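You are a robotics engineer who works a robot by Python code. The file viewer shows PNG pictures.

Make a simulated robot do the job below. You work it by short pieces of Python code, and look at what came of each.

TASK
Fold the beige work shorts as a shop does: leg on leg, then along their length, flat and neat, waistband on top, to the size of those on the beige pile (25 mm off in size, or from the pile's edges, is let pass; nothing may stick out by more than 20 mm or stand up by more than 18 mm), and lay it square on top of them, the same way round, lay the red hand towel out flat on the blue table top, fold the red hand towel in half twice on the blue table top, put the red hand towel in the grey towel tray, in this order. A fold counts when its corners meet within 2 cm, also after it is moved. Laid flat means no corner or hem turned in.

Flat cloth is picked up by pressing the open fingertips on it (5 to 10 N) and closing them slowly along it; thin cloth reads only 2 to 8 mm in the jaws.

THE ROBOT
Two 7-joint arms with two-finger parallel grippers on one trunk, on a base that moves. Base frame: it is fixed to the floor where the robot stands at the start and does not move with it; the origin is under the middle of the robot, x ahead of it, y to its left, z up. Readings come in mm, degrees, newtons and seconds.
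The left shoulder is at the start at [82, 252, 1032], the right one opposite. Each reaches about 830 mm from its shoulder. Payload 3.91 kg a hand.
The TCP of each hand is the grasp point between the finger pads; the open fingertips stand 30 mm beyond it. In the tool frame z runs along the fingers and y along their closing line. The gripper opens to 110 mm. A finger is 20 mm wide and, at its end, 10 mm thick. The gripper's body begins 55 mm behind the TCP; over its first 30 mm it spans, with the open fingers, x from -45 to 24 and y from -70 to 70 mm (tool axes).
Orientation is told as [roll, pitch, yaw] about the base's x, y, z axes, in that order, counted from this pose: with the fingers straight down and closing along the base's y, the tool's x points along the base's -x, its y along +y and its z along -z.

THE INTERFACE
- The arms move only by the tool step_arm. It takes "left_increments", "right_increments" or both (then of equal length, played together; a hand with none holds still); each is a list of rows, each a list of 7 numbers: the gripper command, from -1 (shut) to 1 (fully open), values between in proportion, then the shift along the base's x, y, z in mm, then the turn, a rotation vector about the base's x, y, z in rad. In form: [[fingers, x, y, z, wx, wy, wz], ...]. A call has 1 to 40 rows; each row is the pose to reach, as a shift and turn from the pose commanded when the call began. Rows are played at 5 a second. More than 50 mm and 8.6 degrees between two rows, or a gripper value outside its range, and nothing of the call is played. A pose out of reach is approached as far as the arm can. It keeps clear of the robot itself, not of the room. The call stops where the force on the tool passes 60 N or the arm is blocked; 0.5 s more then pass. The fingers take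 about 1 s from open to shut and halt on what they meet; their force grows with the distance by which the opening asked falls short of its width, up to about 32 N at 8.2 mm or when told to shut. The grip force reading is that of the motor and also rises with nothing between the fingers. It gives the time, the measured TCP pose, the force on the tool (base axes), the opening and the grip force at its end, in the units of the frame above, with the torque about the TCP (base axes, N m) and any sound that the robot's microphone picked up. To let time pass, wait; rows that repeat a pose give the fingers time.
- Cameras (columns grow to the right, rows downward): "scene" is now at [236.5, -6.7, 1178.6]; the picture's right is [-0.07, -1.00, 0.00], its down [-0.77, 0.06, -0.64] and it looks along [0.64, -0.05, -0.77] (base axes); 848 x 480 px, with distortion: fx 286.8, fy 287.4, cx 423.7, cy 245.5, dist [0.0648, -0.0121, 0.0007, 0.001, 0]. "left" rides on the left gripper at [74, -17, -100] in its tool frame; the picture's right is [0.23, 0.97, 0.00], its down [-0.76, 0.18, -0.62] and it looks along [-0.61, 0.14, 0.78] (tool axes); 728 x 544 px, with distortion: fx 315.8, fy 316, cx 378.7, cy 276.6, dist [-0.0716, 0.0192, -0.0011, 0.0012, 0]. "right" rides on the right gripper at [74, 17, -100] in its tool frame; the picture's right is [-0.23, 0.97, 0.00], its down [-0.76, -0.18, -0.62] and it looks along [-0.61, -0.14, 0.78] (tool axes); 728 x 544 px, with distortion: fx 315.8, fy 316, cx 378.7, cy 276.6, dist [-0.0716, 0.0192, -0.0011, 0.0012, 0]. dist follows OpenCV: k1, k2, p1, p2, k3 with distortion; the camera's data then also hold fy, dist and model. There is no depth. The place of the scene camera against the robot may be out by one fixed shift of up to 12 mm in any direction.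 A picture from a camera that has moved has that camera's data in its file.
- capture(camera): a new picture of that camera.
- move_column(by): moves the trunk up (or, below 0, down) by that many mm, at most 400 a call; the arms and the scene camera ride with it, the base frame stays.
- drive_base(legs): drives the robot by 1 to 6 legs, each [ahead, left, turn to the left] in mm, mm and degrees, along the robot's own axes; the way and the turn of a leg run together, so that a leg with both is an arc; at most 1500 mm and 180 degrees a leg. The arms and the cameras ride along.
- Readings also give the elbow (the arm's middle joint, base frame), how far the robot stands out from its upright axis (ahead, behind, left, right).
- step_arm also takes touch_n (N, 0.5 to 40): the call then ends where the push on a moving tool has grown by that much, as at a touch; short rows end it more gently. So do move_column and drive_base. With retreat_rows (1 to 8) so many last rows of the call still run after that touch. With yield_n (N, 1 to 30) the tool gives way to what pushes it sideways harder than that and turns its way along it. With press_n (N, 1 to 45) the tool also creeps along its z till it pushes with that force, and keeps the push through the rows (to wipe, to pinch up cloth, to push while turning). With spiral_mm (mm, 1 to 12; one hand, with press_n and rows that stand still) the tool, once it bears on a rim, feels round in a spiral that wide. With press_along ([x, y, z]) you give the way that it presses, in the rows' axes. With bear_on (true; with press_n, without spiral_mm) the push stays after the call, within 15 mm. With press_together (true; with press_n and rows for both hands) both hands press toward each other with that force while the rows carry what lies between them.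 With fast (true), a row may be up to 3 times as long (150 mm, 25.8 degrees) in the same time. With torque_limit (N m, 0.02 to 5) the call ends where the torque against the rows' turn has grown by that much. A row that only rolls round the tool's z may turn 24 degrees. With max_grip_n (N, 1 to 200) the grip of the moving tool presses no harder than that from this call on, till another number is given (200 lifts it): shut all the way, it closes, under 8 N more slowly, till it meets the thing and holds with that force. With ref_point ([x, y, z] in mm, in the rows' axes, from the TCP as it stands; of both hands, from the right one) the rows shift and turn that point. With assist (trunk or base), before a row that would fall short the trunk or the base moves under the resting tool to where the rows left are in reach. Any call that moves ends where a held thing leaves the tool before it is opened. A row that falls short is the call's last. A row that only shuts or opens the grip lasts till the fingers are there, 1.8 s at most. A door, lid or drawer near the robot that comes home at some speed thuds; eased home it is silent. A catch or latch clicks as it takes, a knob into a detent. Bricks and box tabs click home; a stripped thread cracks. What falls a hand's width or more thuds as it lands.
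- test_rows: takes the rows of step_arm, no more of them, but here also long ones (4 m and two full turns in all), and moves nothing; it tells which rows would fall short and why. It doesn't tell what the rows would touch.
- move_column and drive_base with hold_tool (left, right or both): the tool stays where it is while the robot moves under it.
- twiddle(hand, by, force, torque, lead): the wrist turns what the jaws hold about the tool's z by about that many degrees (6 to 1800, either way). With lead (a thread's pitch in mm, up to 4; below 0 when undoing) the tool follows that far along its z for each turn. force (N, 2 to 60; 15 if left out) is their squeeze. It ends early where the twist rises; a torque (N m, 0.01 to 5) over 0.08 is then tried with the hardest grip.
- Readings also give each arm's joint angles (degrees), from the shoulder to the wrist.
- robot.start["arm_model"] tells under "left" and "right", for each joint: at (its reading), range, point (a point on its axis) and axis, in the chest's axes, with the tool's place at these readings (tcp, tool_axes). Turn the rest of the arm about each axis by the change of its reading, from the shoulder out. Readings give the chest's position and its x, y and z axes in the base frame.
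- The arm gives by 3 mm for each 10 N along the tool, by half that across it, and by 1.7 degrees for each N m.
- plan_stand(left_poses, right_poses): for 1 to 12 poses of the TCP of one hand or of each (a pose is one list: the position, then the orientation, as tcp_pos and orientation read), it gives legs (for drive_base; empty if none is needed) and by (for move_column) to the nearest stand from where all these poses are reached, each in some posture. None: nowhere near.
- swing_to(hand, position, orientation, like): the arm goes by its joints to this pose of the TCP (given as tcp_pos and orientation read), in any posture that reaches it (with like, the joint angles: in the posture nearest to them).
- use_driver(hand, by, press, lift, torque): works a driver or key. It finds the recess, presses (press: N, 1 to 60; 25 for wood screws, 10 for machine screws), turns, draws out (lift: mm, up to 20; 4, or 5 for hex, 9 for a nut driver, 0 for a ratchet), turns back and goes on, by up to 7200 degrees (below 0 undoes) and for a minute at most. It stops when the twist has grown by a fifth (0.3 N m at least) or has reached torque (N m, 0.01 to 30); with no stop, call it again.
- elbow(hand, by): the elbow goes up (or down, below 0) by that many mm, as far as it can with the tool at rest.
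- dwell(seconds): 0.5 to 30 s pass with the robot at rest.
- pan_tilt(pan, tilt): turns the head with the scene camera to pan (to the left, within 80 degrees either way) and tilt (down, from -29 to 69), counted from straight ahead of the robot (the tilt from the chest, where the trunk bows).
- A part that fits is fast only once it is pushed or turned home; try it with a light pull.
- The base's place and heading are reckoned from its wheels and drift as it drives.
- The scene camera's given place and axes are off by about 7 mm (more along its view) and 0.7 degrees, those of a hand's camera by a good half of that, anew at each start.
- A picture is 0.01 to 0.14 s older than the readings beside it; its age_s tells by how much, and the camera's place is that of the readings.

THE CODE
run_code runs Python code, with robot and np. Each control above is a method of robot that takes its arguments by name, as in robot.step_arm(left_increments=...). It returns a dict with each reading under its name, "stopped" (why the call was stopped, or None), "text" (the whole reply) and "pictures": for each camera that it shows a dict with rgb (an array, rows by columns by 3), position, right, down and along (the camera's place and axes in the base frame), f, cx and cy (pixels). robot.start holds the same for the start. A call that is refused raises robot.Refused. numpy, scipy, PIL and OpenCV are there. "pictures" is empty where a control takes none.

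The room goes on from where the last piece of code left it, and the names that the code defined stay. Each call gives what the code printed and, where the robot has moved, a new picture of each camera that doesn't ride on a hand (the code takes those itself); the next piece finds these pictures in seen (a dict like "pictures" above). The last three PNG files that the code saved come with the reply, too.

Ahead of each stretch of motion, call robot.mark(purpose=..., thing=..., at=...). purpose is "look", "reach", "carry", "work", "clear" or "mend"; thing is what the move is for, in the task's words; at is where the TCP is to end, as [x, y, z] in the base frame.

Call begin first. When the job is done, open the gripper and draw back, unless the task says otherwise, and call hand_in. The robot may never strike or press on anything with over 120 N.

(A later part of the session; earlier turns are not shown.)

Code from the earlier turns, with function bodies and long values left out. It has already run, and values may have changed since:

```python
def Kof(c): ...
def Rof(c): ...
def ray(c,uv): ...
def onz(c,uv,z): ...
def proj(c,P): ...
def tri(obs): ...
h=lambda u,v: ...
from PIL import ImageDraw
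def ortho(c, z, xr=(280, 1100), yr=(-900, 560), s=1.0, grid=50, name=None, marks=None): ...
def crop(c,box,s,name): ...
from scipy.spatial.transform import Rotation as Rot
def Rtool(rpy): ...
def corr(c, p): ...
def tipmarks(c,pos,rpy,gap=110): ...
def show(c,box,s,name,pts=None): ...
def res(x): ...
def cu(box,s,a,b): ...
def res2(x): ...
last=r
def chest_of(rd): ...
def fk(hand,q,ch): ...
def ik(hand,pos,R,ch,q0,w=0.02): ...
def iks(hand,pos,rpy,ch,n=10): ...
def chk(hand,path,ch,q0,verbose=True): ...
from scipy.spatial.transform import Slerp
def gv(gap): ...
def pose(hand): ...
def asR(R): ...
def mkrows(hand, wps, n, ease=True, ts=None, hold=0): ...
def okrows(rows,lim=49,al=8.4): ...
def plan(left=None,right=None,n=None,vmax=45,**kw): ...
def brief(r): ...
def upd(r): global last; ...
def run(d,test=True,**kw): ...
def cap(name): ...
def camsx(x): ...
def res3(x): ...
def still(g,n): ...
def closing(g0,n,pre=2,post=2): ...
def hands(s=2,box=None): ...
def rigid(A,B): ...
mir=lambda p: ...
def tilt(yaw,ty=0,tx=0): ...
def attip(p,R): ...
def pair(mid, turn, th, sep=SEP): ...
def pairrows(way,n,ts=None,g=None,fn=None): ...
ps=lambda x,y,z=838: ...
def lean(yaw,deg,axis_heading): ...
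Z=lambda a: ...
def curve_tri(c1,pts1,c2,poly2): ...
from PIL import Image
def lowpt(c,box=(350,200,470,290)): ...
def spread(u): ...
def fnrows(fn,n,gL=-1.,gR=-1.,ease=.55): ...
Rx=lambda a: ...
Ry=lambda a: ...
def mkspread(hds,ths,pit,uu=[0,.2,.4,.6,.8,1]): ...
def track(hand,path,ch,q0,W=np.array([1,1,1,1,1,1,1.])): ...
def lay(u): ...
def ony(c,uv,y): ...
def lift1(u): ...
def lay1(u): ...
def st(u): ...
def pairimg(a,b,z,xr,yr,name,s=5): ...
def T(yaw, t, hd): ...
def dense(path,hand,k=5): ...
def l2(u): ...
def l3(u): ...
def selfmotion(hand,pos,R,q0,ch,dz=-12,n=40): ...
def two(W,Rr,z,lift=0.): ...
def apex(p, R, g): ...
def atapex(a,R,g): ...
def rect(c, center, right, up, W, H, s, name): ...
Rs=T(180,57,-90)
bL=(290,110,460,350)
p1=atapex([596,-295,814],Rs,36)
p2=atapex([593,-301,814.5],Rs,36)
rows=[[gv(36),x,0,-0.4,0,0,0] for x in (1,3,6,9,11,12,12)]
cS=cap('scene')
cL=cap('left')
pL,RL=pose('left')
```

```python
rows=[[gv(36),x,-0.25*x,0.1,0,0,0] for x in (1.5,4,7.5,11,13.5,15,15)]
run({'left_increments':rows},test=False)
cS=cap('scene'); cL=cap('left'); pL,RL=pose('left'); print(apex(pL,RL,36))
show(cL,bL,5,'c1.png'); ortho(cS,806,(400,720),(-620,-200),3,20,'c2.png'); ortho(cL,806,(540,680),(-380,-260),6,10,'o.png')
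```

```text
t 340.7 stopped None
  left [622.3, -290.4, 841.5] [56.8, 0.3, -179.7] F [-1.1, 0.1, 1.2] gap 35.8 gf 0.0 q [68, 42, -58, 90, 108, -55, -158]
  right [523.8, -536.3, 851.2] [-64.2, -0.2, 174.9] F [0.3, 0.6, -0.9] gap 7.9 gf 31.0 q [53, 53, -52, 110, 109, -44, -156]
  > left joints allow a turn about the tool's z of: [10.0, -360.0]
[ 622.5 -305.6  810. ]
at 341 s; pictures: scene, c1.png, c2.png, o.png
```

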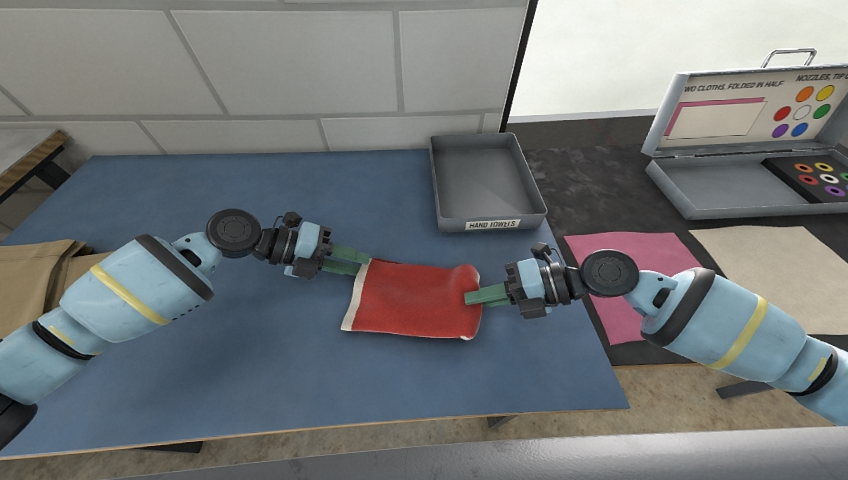

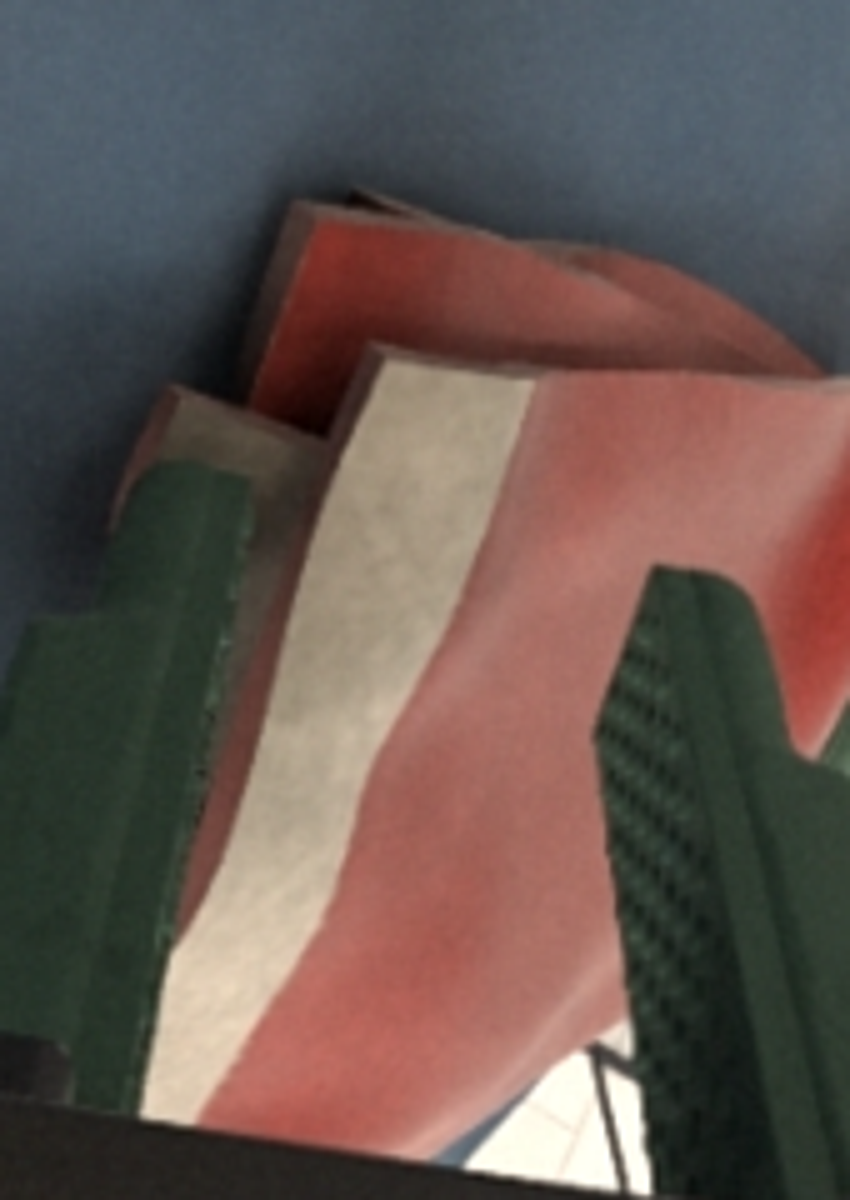

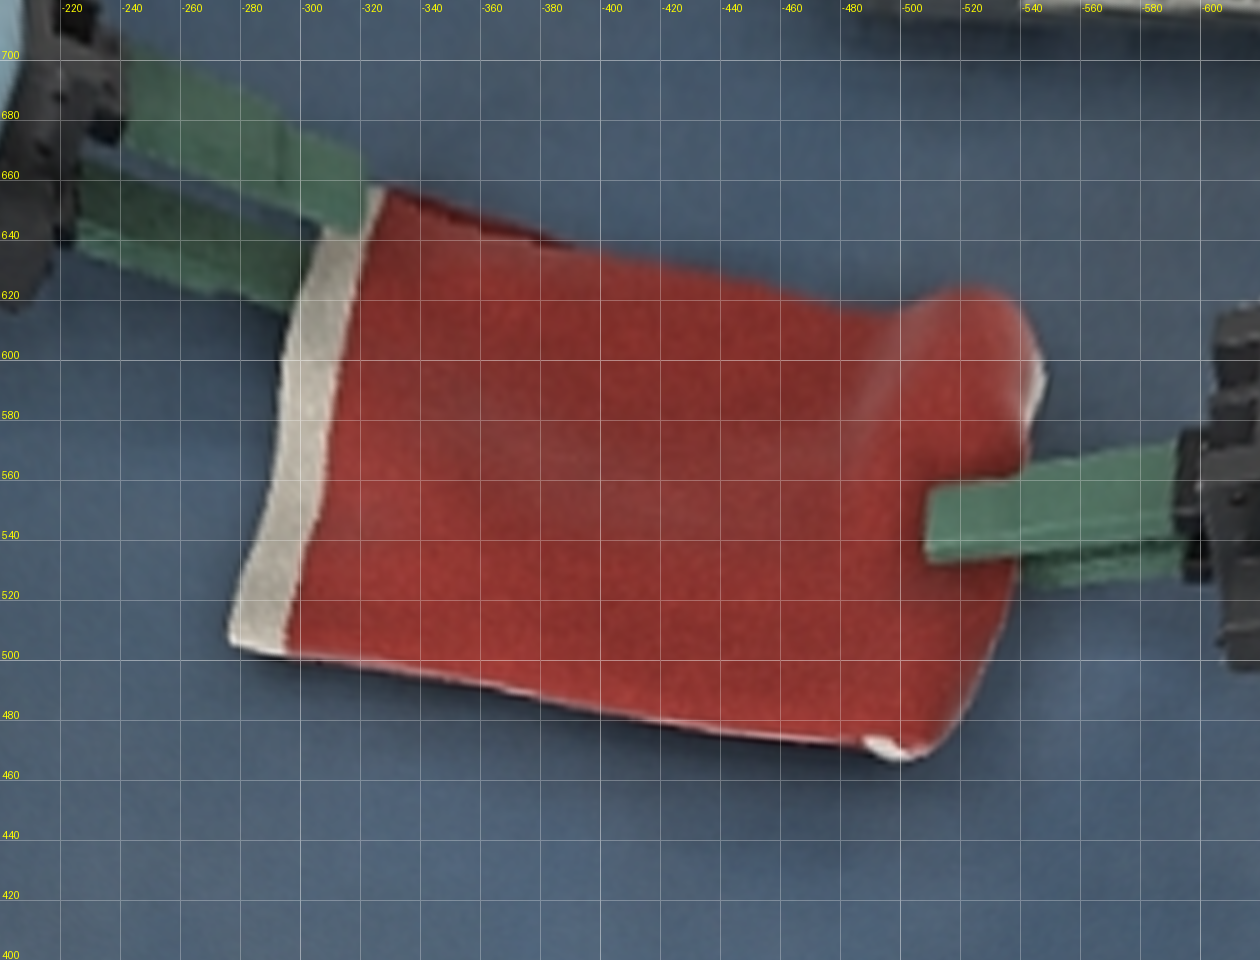

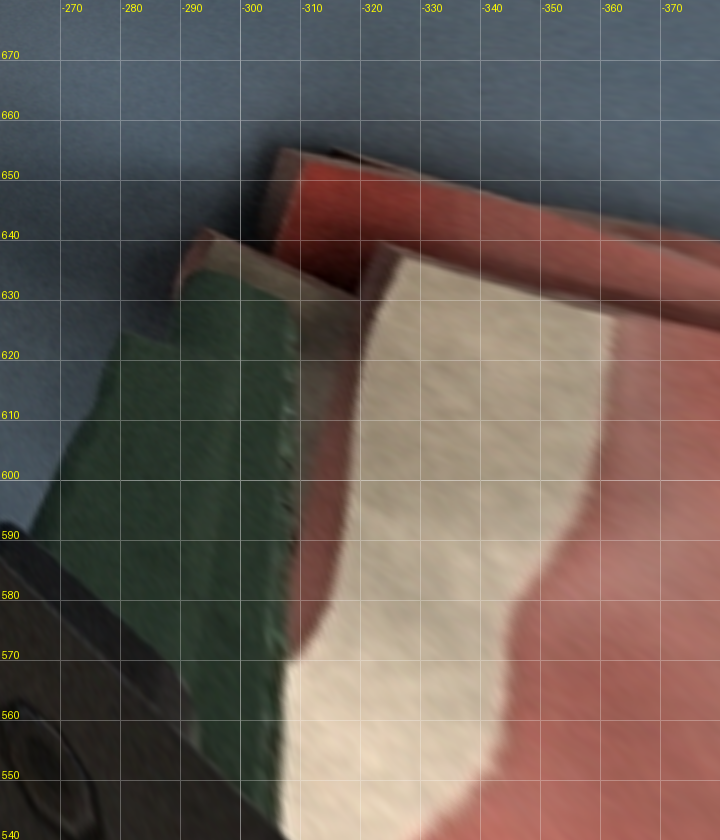

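```python
for hd in (-20,-35,-50):
    Rt=T(270+hd,62,hd); u=np.array([np.cos(np.radians(hd)),np.sin(np.radians(hd)),0])
    wps=[(pL+[-5,25,30],RL,gv(36)),(atapex(np.array([462,-478,850])-40*u,Rt,44),Rt,gv(44)),(atapex(np.array([462,-478,826])-15*u,Rt,44),Rt,gv(44)),(atapex(np.array([462,-478,824])+35*u,Rt,44),Rt,gv(44)),(atapex(np.array([500,-300,824])+60*u,Rt,44),Rt,gv(44))]
    d=plan(left=wps,vmax=45); print(hd,len(d['left_increments']),robot.test_rows(**d)['text'])
    print(track('left',dense([(w[0],w[1]) for w in wps],'left',4),chest_of(last),last['left_joint angles'])[3::4].round())
cR=cap('right'); show(cR,(150,0,560,400),3,'c2.png'); show(cS,(420,300,500,355),12,'c1.png')
```

```text
-20 20 every row is in reach
[[  69.   46.  -56.   94.  110.  -57. -156.]
 [   6.   -1.  -60.  131.  -49.  -65.  -62.]
 [   9.   -2.  -58.  125.  -46.  -62.  -60.]
 [  16.   -6.  -54.  119.  -41.  -62.  -61.]
 [  20.   19.  -35.  132.  -11.  -59.  -64.]]
-35 20 every row is in reach
[[  69.   46.  -56.   94.  110.  -57. -156.]
 [  11.    7.  -55.  137.  -25.  -63.  -74.]
 [  13.    6.  -54.  130.  -24.  -59.  -73.]
 [  20.    1.  -52.  122.  -21.  -59.  -73.]
 [  24.   27.  -35.  132.    8.  -52.  -74.]]
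-50 21 every row is in reach
[[  69.   46.  -56.   94.  110.  -57. -156.]
 [  21.   18.  -52.  139.   -0.  -61.  -80.]
 [  23.   16.  -52.  132.   -0.  -57.  -81.]
 [  28.    9.  -53.  123.    0.  -57.  -81.]
 [  31.   37.  -40.  129.   28.  -44.  -83.]]
at 341 s; pictures: scene, c2.png, c1.png
```

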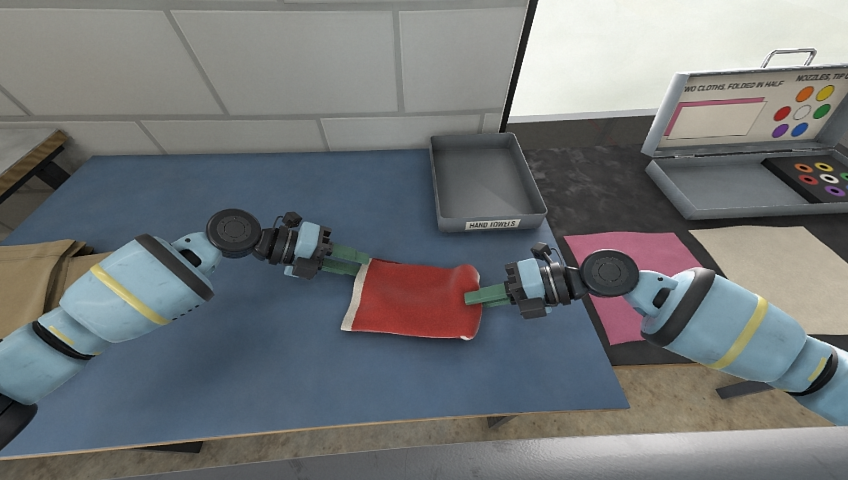

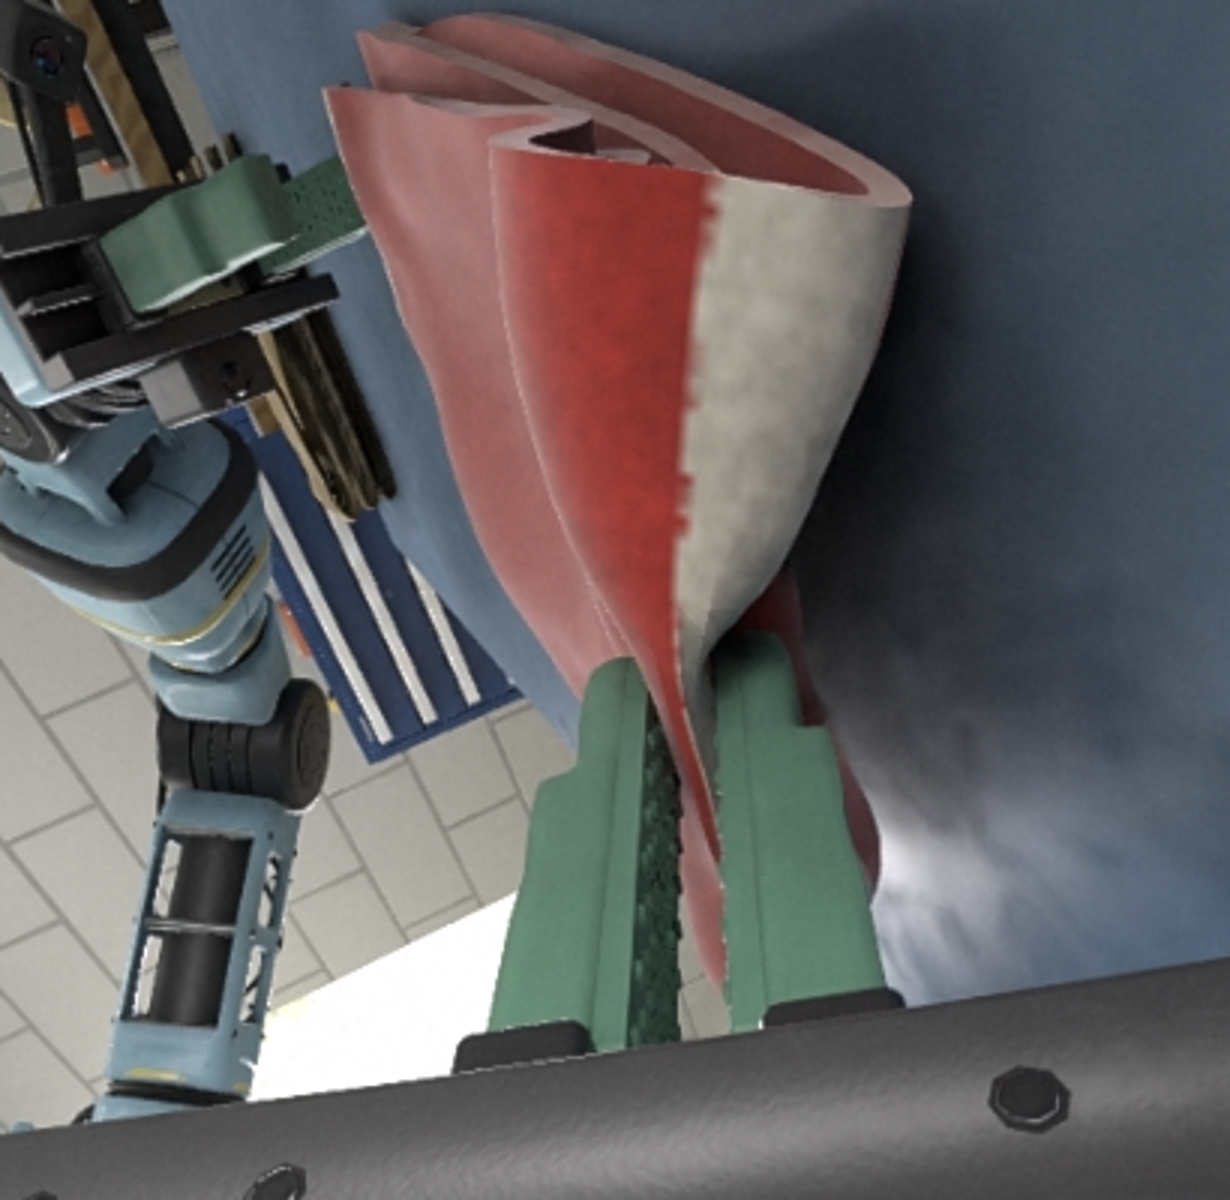

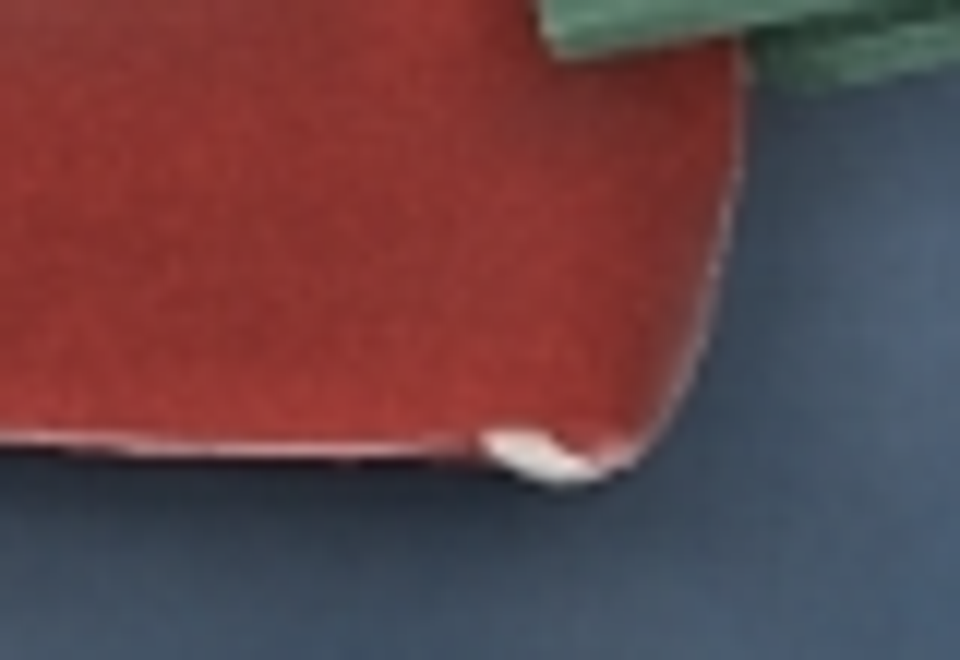

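```python
pR,RR_=pose('right'); tip=pR+30*RR_[:,2]
R1=Z(-19)@RR_
hd=-20; Rt=T(270+hd,62,hd); u=np.array([np.cos(np.radians(hd)),np.sin(np.radians(hd)),0])
pe=atapex([432,-425,832],Rt,44)
robot.mark(purpose='mend',thing='red hand towel: part the halves and take the white half by its side',at=[float(v) for v in pe])
run(plan(right=[(attip(tip+[1,1,3],R1),R1,-1)],n=6))
pL,RL=pose('left'); sl=Slerp([0,1],Rot.from_matrix([RL,Rt]))
wps=[(pL+[0,10,9],RL,gv(36)),(pL+[-25,35,28],sl(.12).as_matrix(),gv(38)),(np.array([455,-275,885.]),sl(.6).as_matrix(),gv(42)),(pe,Rt,gv(44))]
run(plan(left=wps,vmax=36))
cS=cap('scene'); cL=cap('left'); cR=cap('right')
show(cL,(0,0,728,400),2,'c1.png'); ortho(cS,806,(400,720),(-620,-200),3,20,'o.png')
```

```text
t 342.5 stopped None
  left [622.3, -290.7, 841.5] [56.8, 0.4, -179.7] F [-1.2, -0.2, 1.3] gap 35.6 gf 0.0 q [68, 42, -58, 90, 108, -55, -157]
  right [516.1, -532.6, 855.0] [-64.2, -0.3, 155.8] F [0.1, 1.0, -0.7] gap 7.9 gf 31.1 q [49, 58, -57, 123, 76, -23, -117]
  > right joints allow a turn about the tool's z of: [320.0, -230.0]
TEST: left hand would fall short: row 8, 9, 10, 11, 12, 13 (row 8: joint 4 at its end (1 is at the shoulder); short by 14.0 mm and 5.0 degrees; another posture of the arm reaches the last pose; with assist the robot looks for a place from which the rows are in reach)
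Traceback (most recent call last):
  File "code154", line 9, in <module>
    run(plan(left=wps,vmax=36))
    ~~~^^^^^^^^^^^^^^^^^^^^^^^^
  File "code12", line 48, in run
    if 'fall short' in t and 'no row' not in t.lower(): print('TEST:',t); raise Exception('would fall short')
                                                                          ^^^^^^^^^^^^^^^^^^^^^^^^^^^^^^^^^^^
Exception: would fall short
at 343 s; pictures: scene
```

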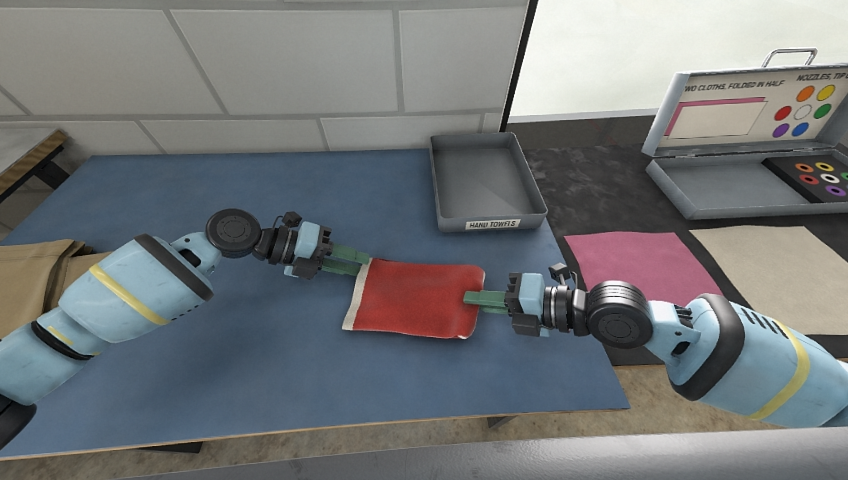

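```python
cS=cap('scene'); cL=cap('left'); cR=cap('right')
show(cL,bL,5,'c1.png'); ortho(cS,806,(400,720),(-620,-200),3,20,'o.png'); show(cR,(150,0,560,400),3,'c2.png')
pe=atapex([434,-445,834],Rt,44)
wps=[(pL+[0,10,9],RL,gv(36)),(pL+[-12,12,42],sl(.1).as_matrix(),gv(38)),(np.array([500,-385,892.]),sl(.55).as_matrix(),gv(42)),(pe+[8,6,20],sl(.95).as_matrix(),gv(44)),(pe,Rt,gv(44))]
d=plan(left=wps,vmax=36); print(len(d['left_increments']),robot.test_rows(**d)['text'])
print(track('left',dense([(w[0],w[1]) for w in wps],'left',4),chest_of(last),last['left_joint angles'])[1::2].round())
```

```text
16 every row is in reach
[[  68.   43.  -58.   91.  108.  -55. -157.]
 [  68.   43.  -57.   91.  108.  -56. -157.]
 [  68.   46.  -57.   97.  106.  -52. -151.]
 [  68.   49.  -57.  102.  103.  -49. -144.]
 [  55.   47.  -52.  123.   60.  -41. -100.]
 [  38.   30.  -48.  135.   19.  -59.  -75.]
 [  26.   18.  -53.  139.  -10.  -68.  -67.]
 [  16.    7.  -61.  136.  -38.  -72.  -60.]
 [  15.    7.  -62.  134.  -42.  -71.  -57.]
 [  13.    6.  -62.  132.  -45.  -69.  -54.]]
at 343 s; pictures: scene, c1.png, o.png, c2.png
```

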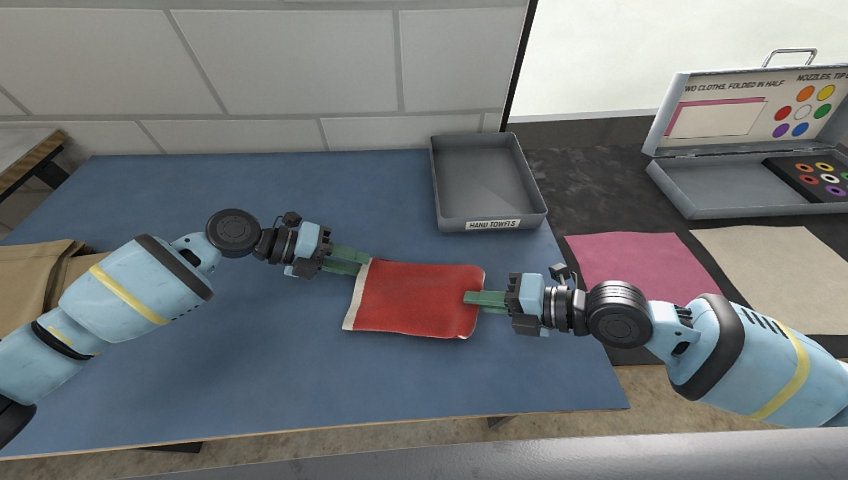

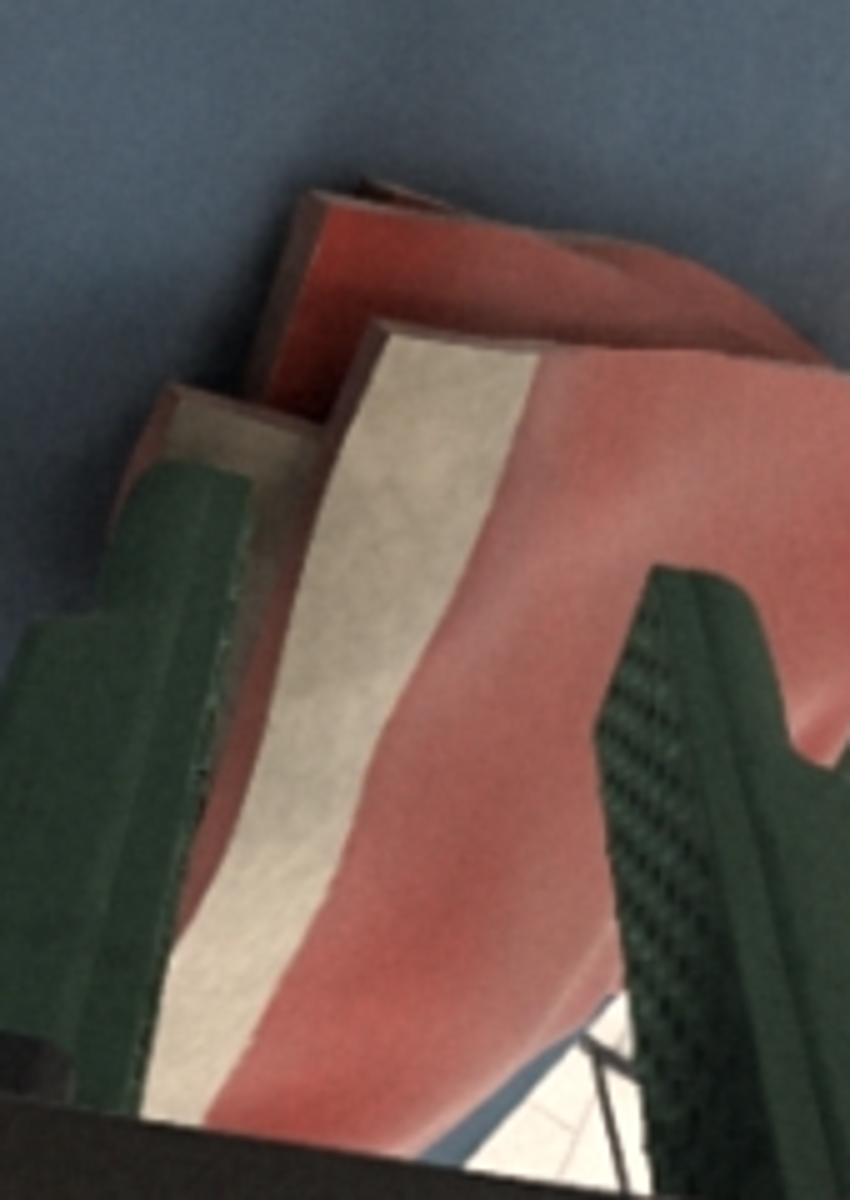

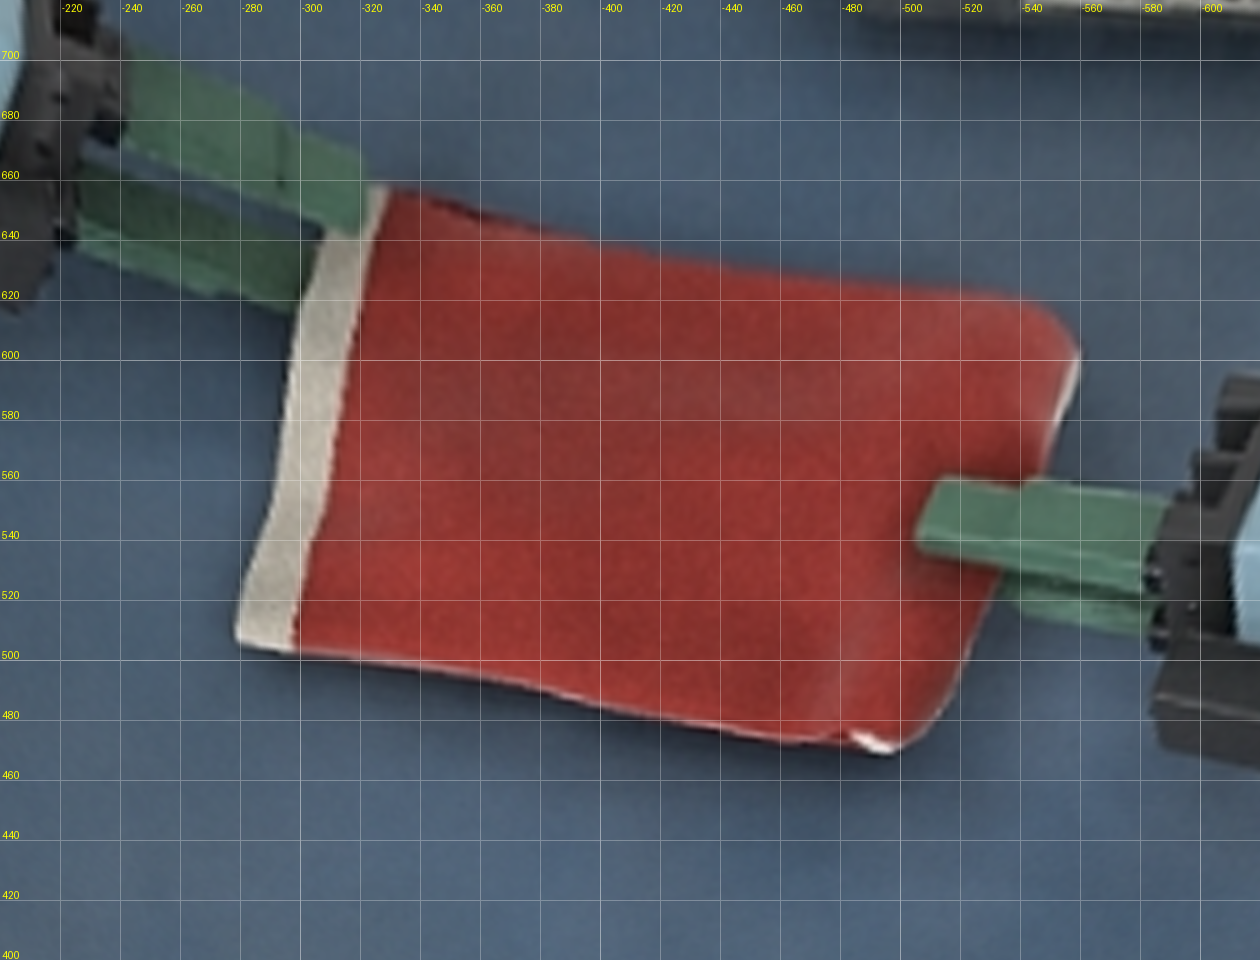

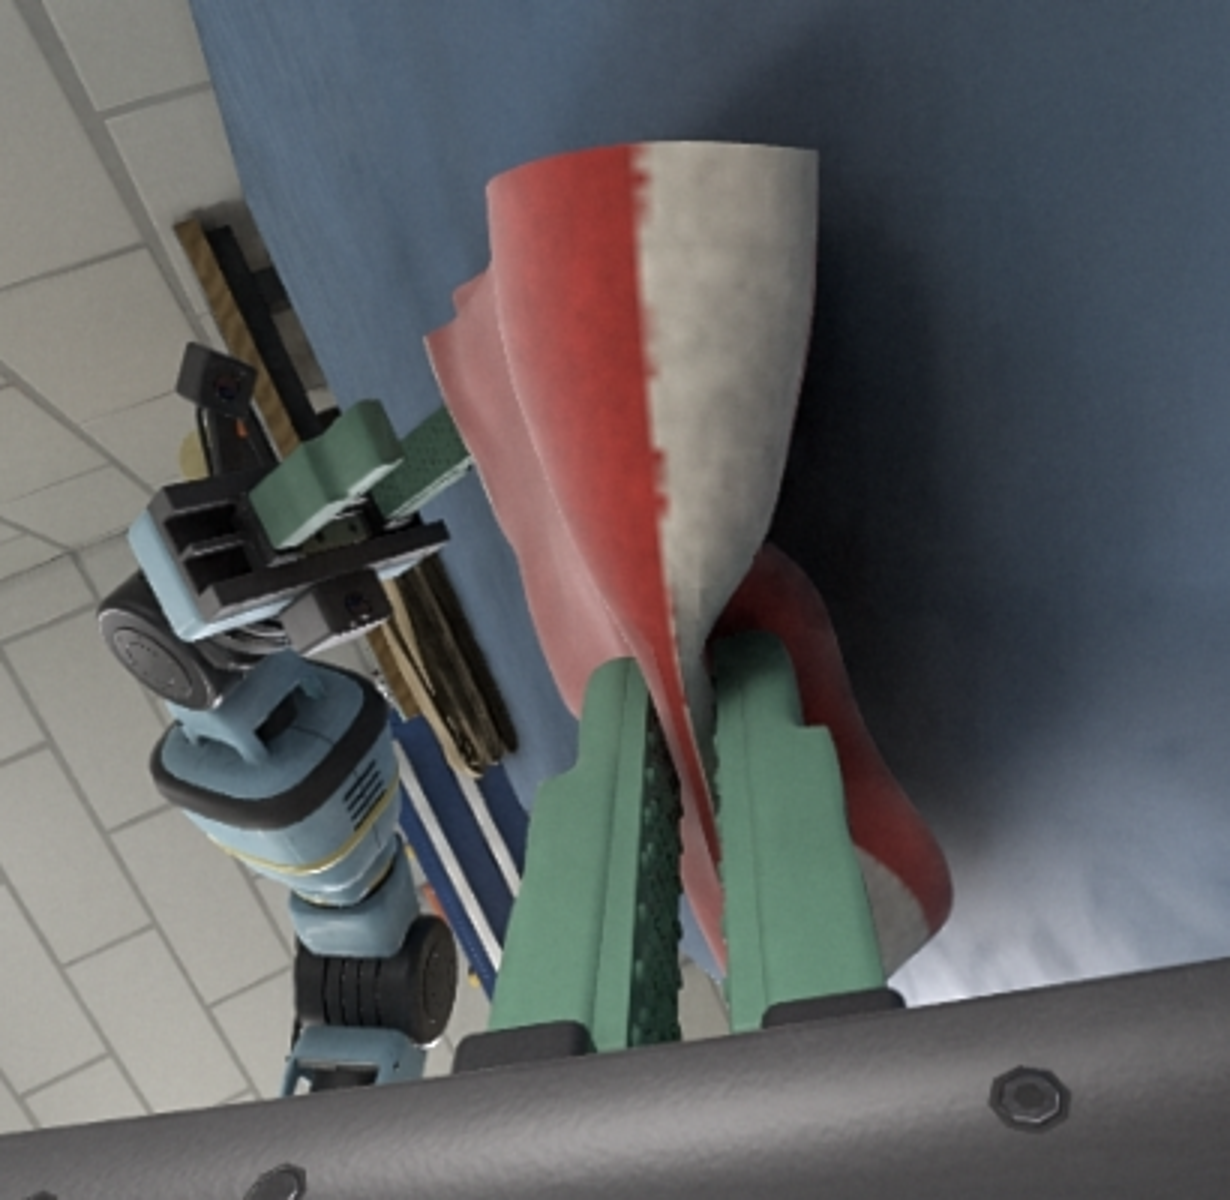

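```python
wps=[(pL+[0,13,10],RL,gv(36)),(pL+[-8,17,44],sl(.1).as_matrix(),gv(38)),(np.array([500,-385,894.]),sl(.55).as_matrix(),gv(42)),(pe+[6,6,22],sl(.95).as_matrix(),gv(44)),(pe,Rt,gv(44))]
run(plan(left=wps,vmax=36))
cS=cap('scene'); cL=cap('left'); cR=cap('right')
show(cL,(0,0,728,400),2,'c1.png'); ortho(cS,806,(400,720),(-620,-200),3,20,'o.png')
```

```text
t 346.5 stopped None
  left [419.2, -439.7, 866.7] [62.0, 0.2, -110.1] F [-0.6, 0.2, 0.2] gap 44.8 gf 0.1 q [22, 11, -69, 131, -44, -76, -46]
  right [516.1, -532.7, 854.7] [-64.1, -0.3, 155.8] F [0.0, 0.6, -0.8] gap 7.9 gf 30.8 q [49, 58, -57, 123, 76, -23, -118]
  > left joints allow a turn about the tool's z of: [220.0, -20.0]
at 346 s; pictures: scene, c1.png, o.png
```

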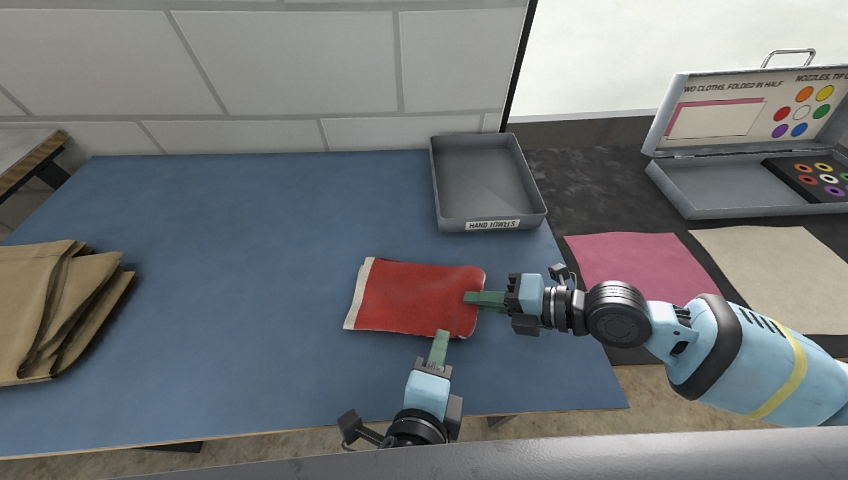

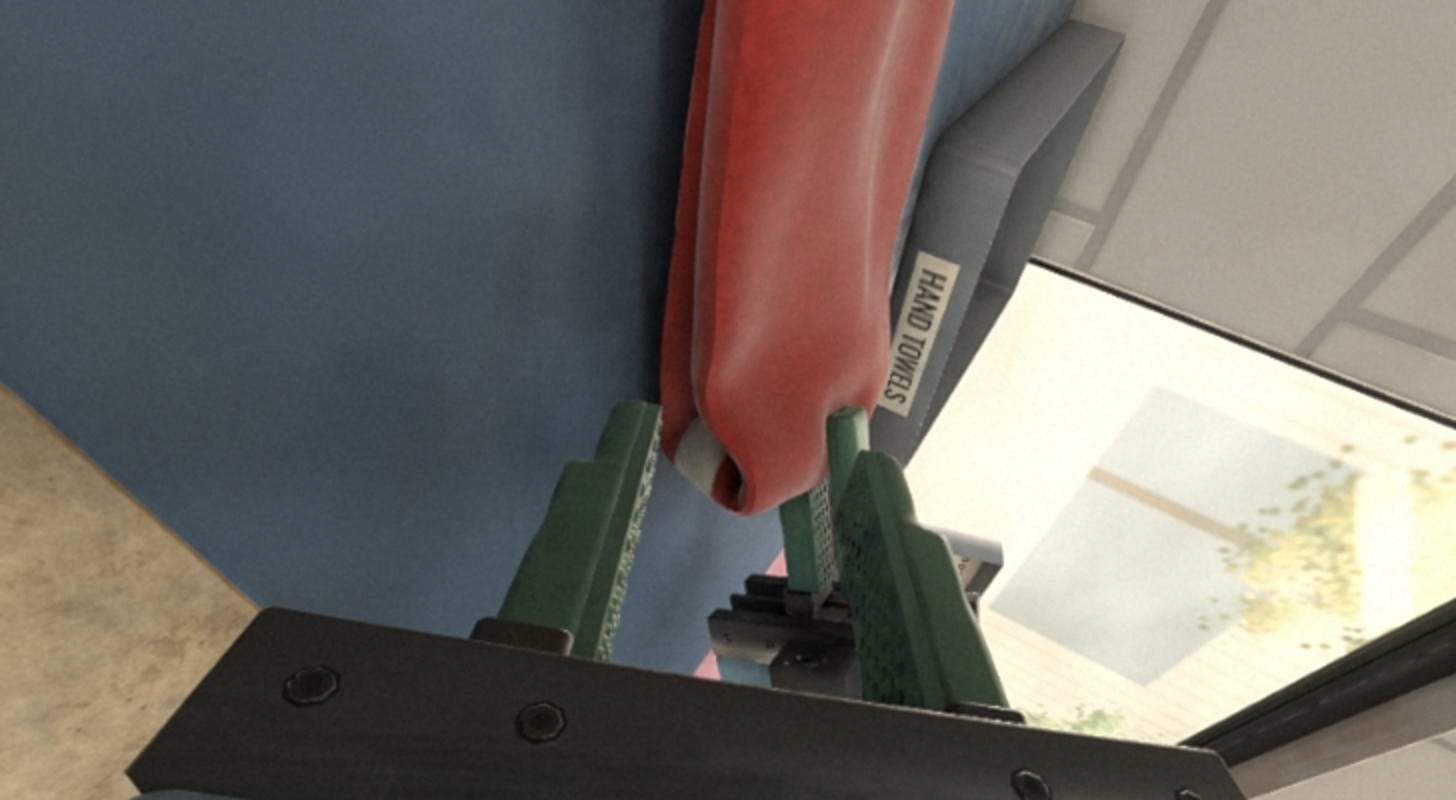

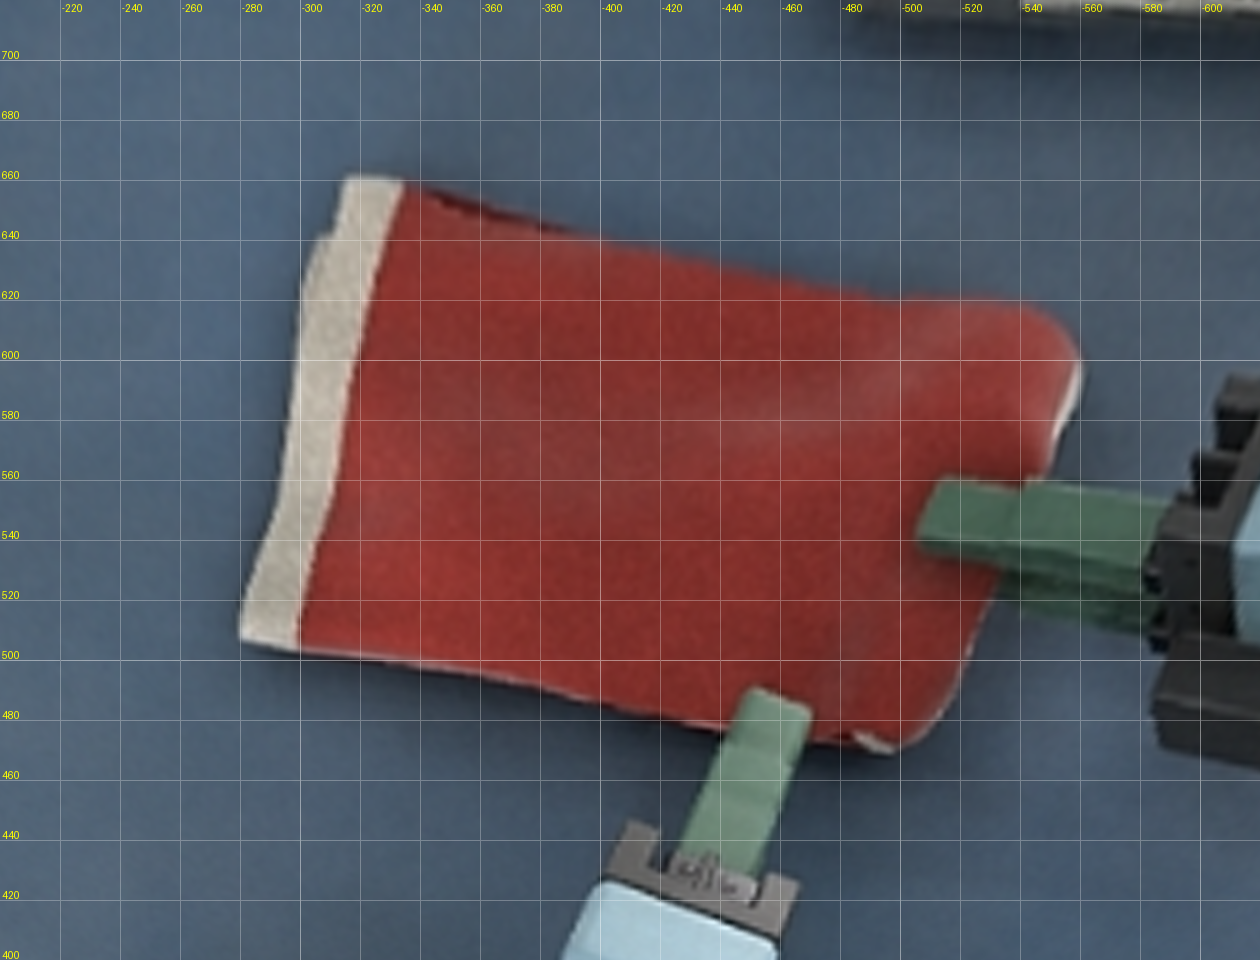

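```python
print(cL['position'])
# vertical plane through the near side
a0=np.array([466,-480,0.]); a1=np.array([500,-285,0.]); ex=(a0-a1)/np.linalg.norm(a0-a1)
cen=(a0+a1)/2+ex*20; cen[2]=830
o=rect(cL,cen,ex,[0,0,1],280,100,5,'c1.png')
im=Image.open('c1.png').convert('RGB'); dr=ImageDraw.Draw(im)
for z in range(790,880,10): r=(880-z)*5; dr.line([(0,r),(25,r)],fill=(255,255,0)); dr.text((28,r-5),str(z),fill=(255,255,0))
for y in range(-280,-540,-20):
    s=(y-cen[1])/ex[1]; q=(s+140)*5; dr.line([(q,480),(q,500)],fill=(255,255,0)); dr.text((q+2,470),str(y),fill=(255,255,0))
im.save('c1.png')
bN=(310,130,420,270); show(cL,bN,8,'c2.png')
```

```text
[ 355.6 -337.   898.2]
at 346 s; pictures: c1.png, c2.png
```

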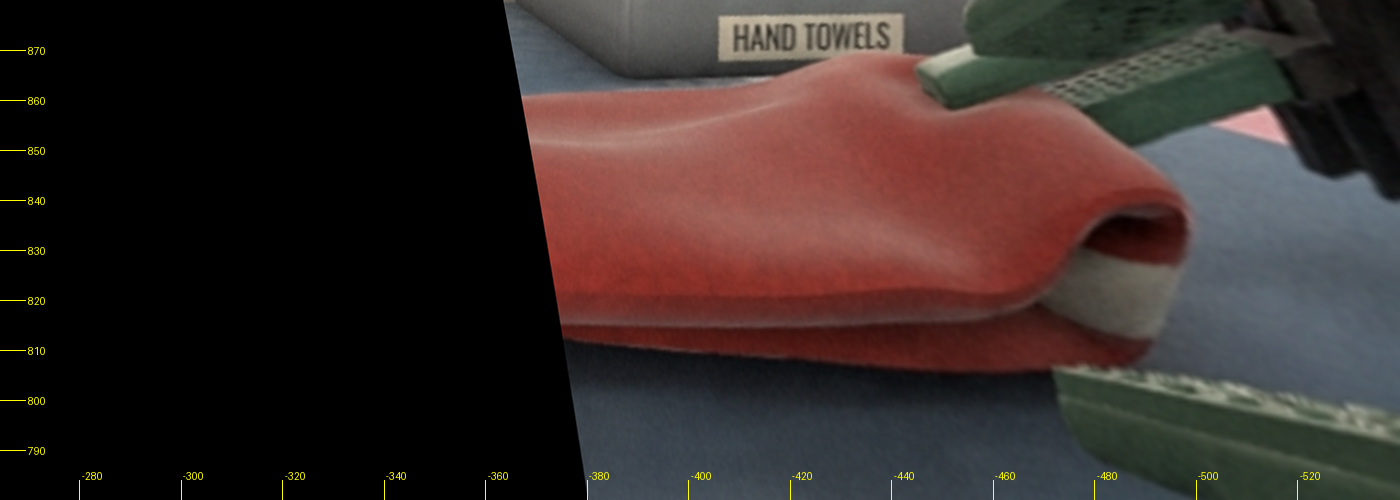

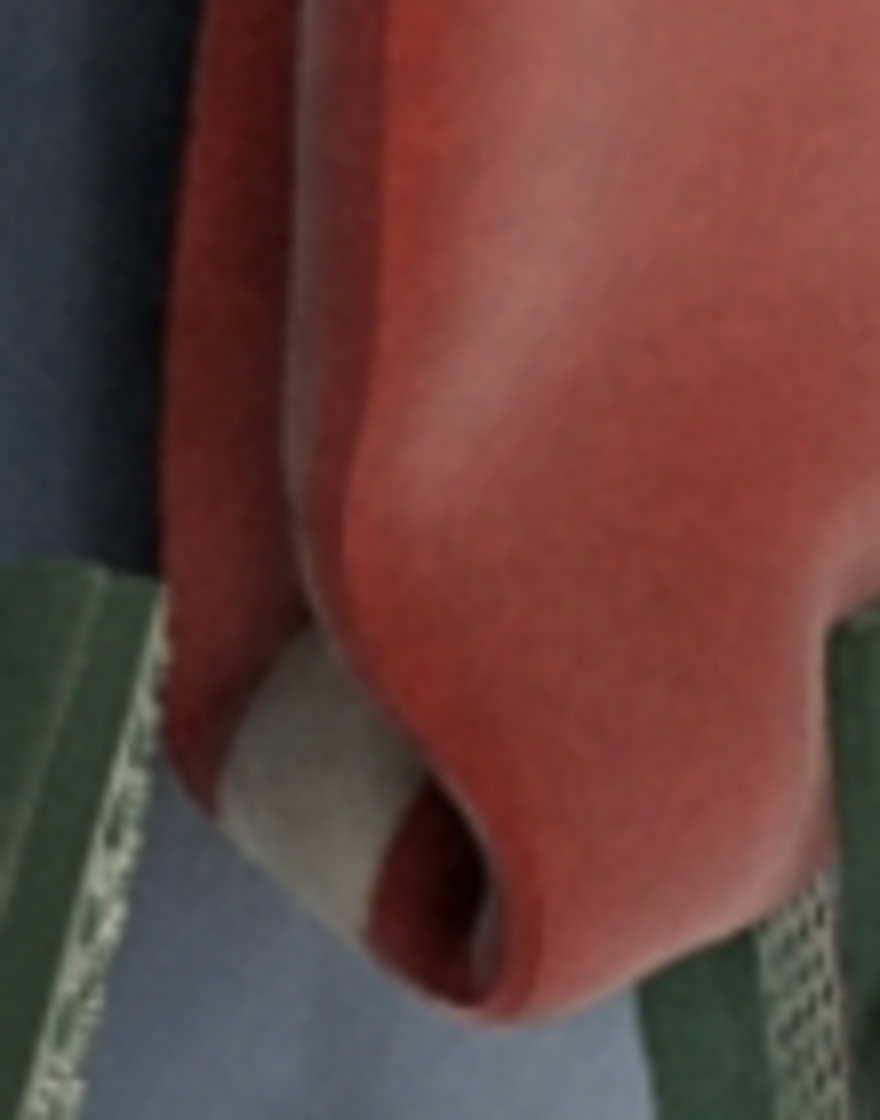

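```python
ortho(cL,803,(420,560),(-540,-340),6,10,'c1.png')
ortho(cL,817,(420,560),(-540,-340),6,10,'c2.png')
ortho(cS,817,(420,560),(-540,-260),4.5,10,'o.png')
```

```text
at 346 s; pictures: c1.png, c2.png, o.png
```

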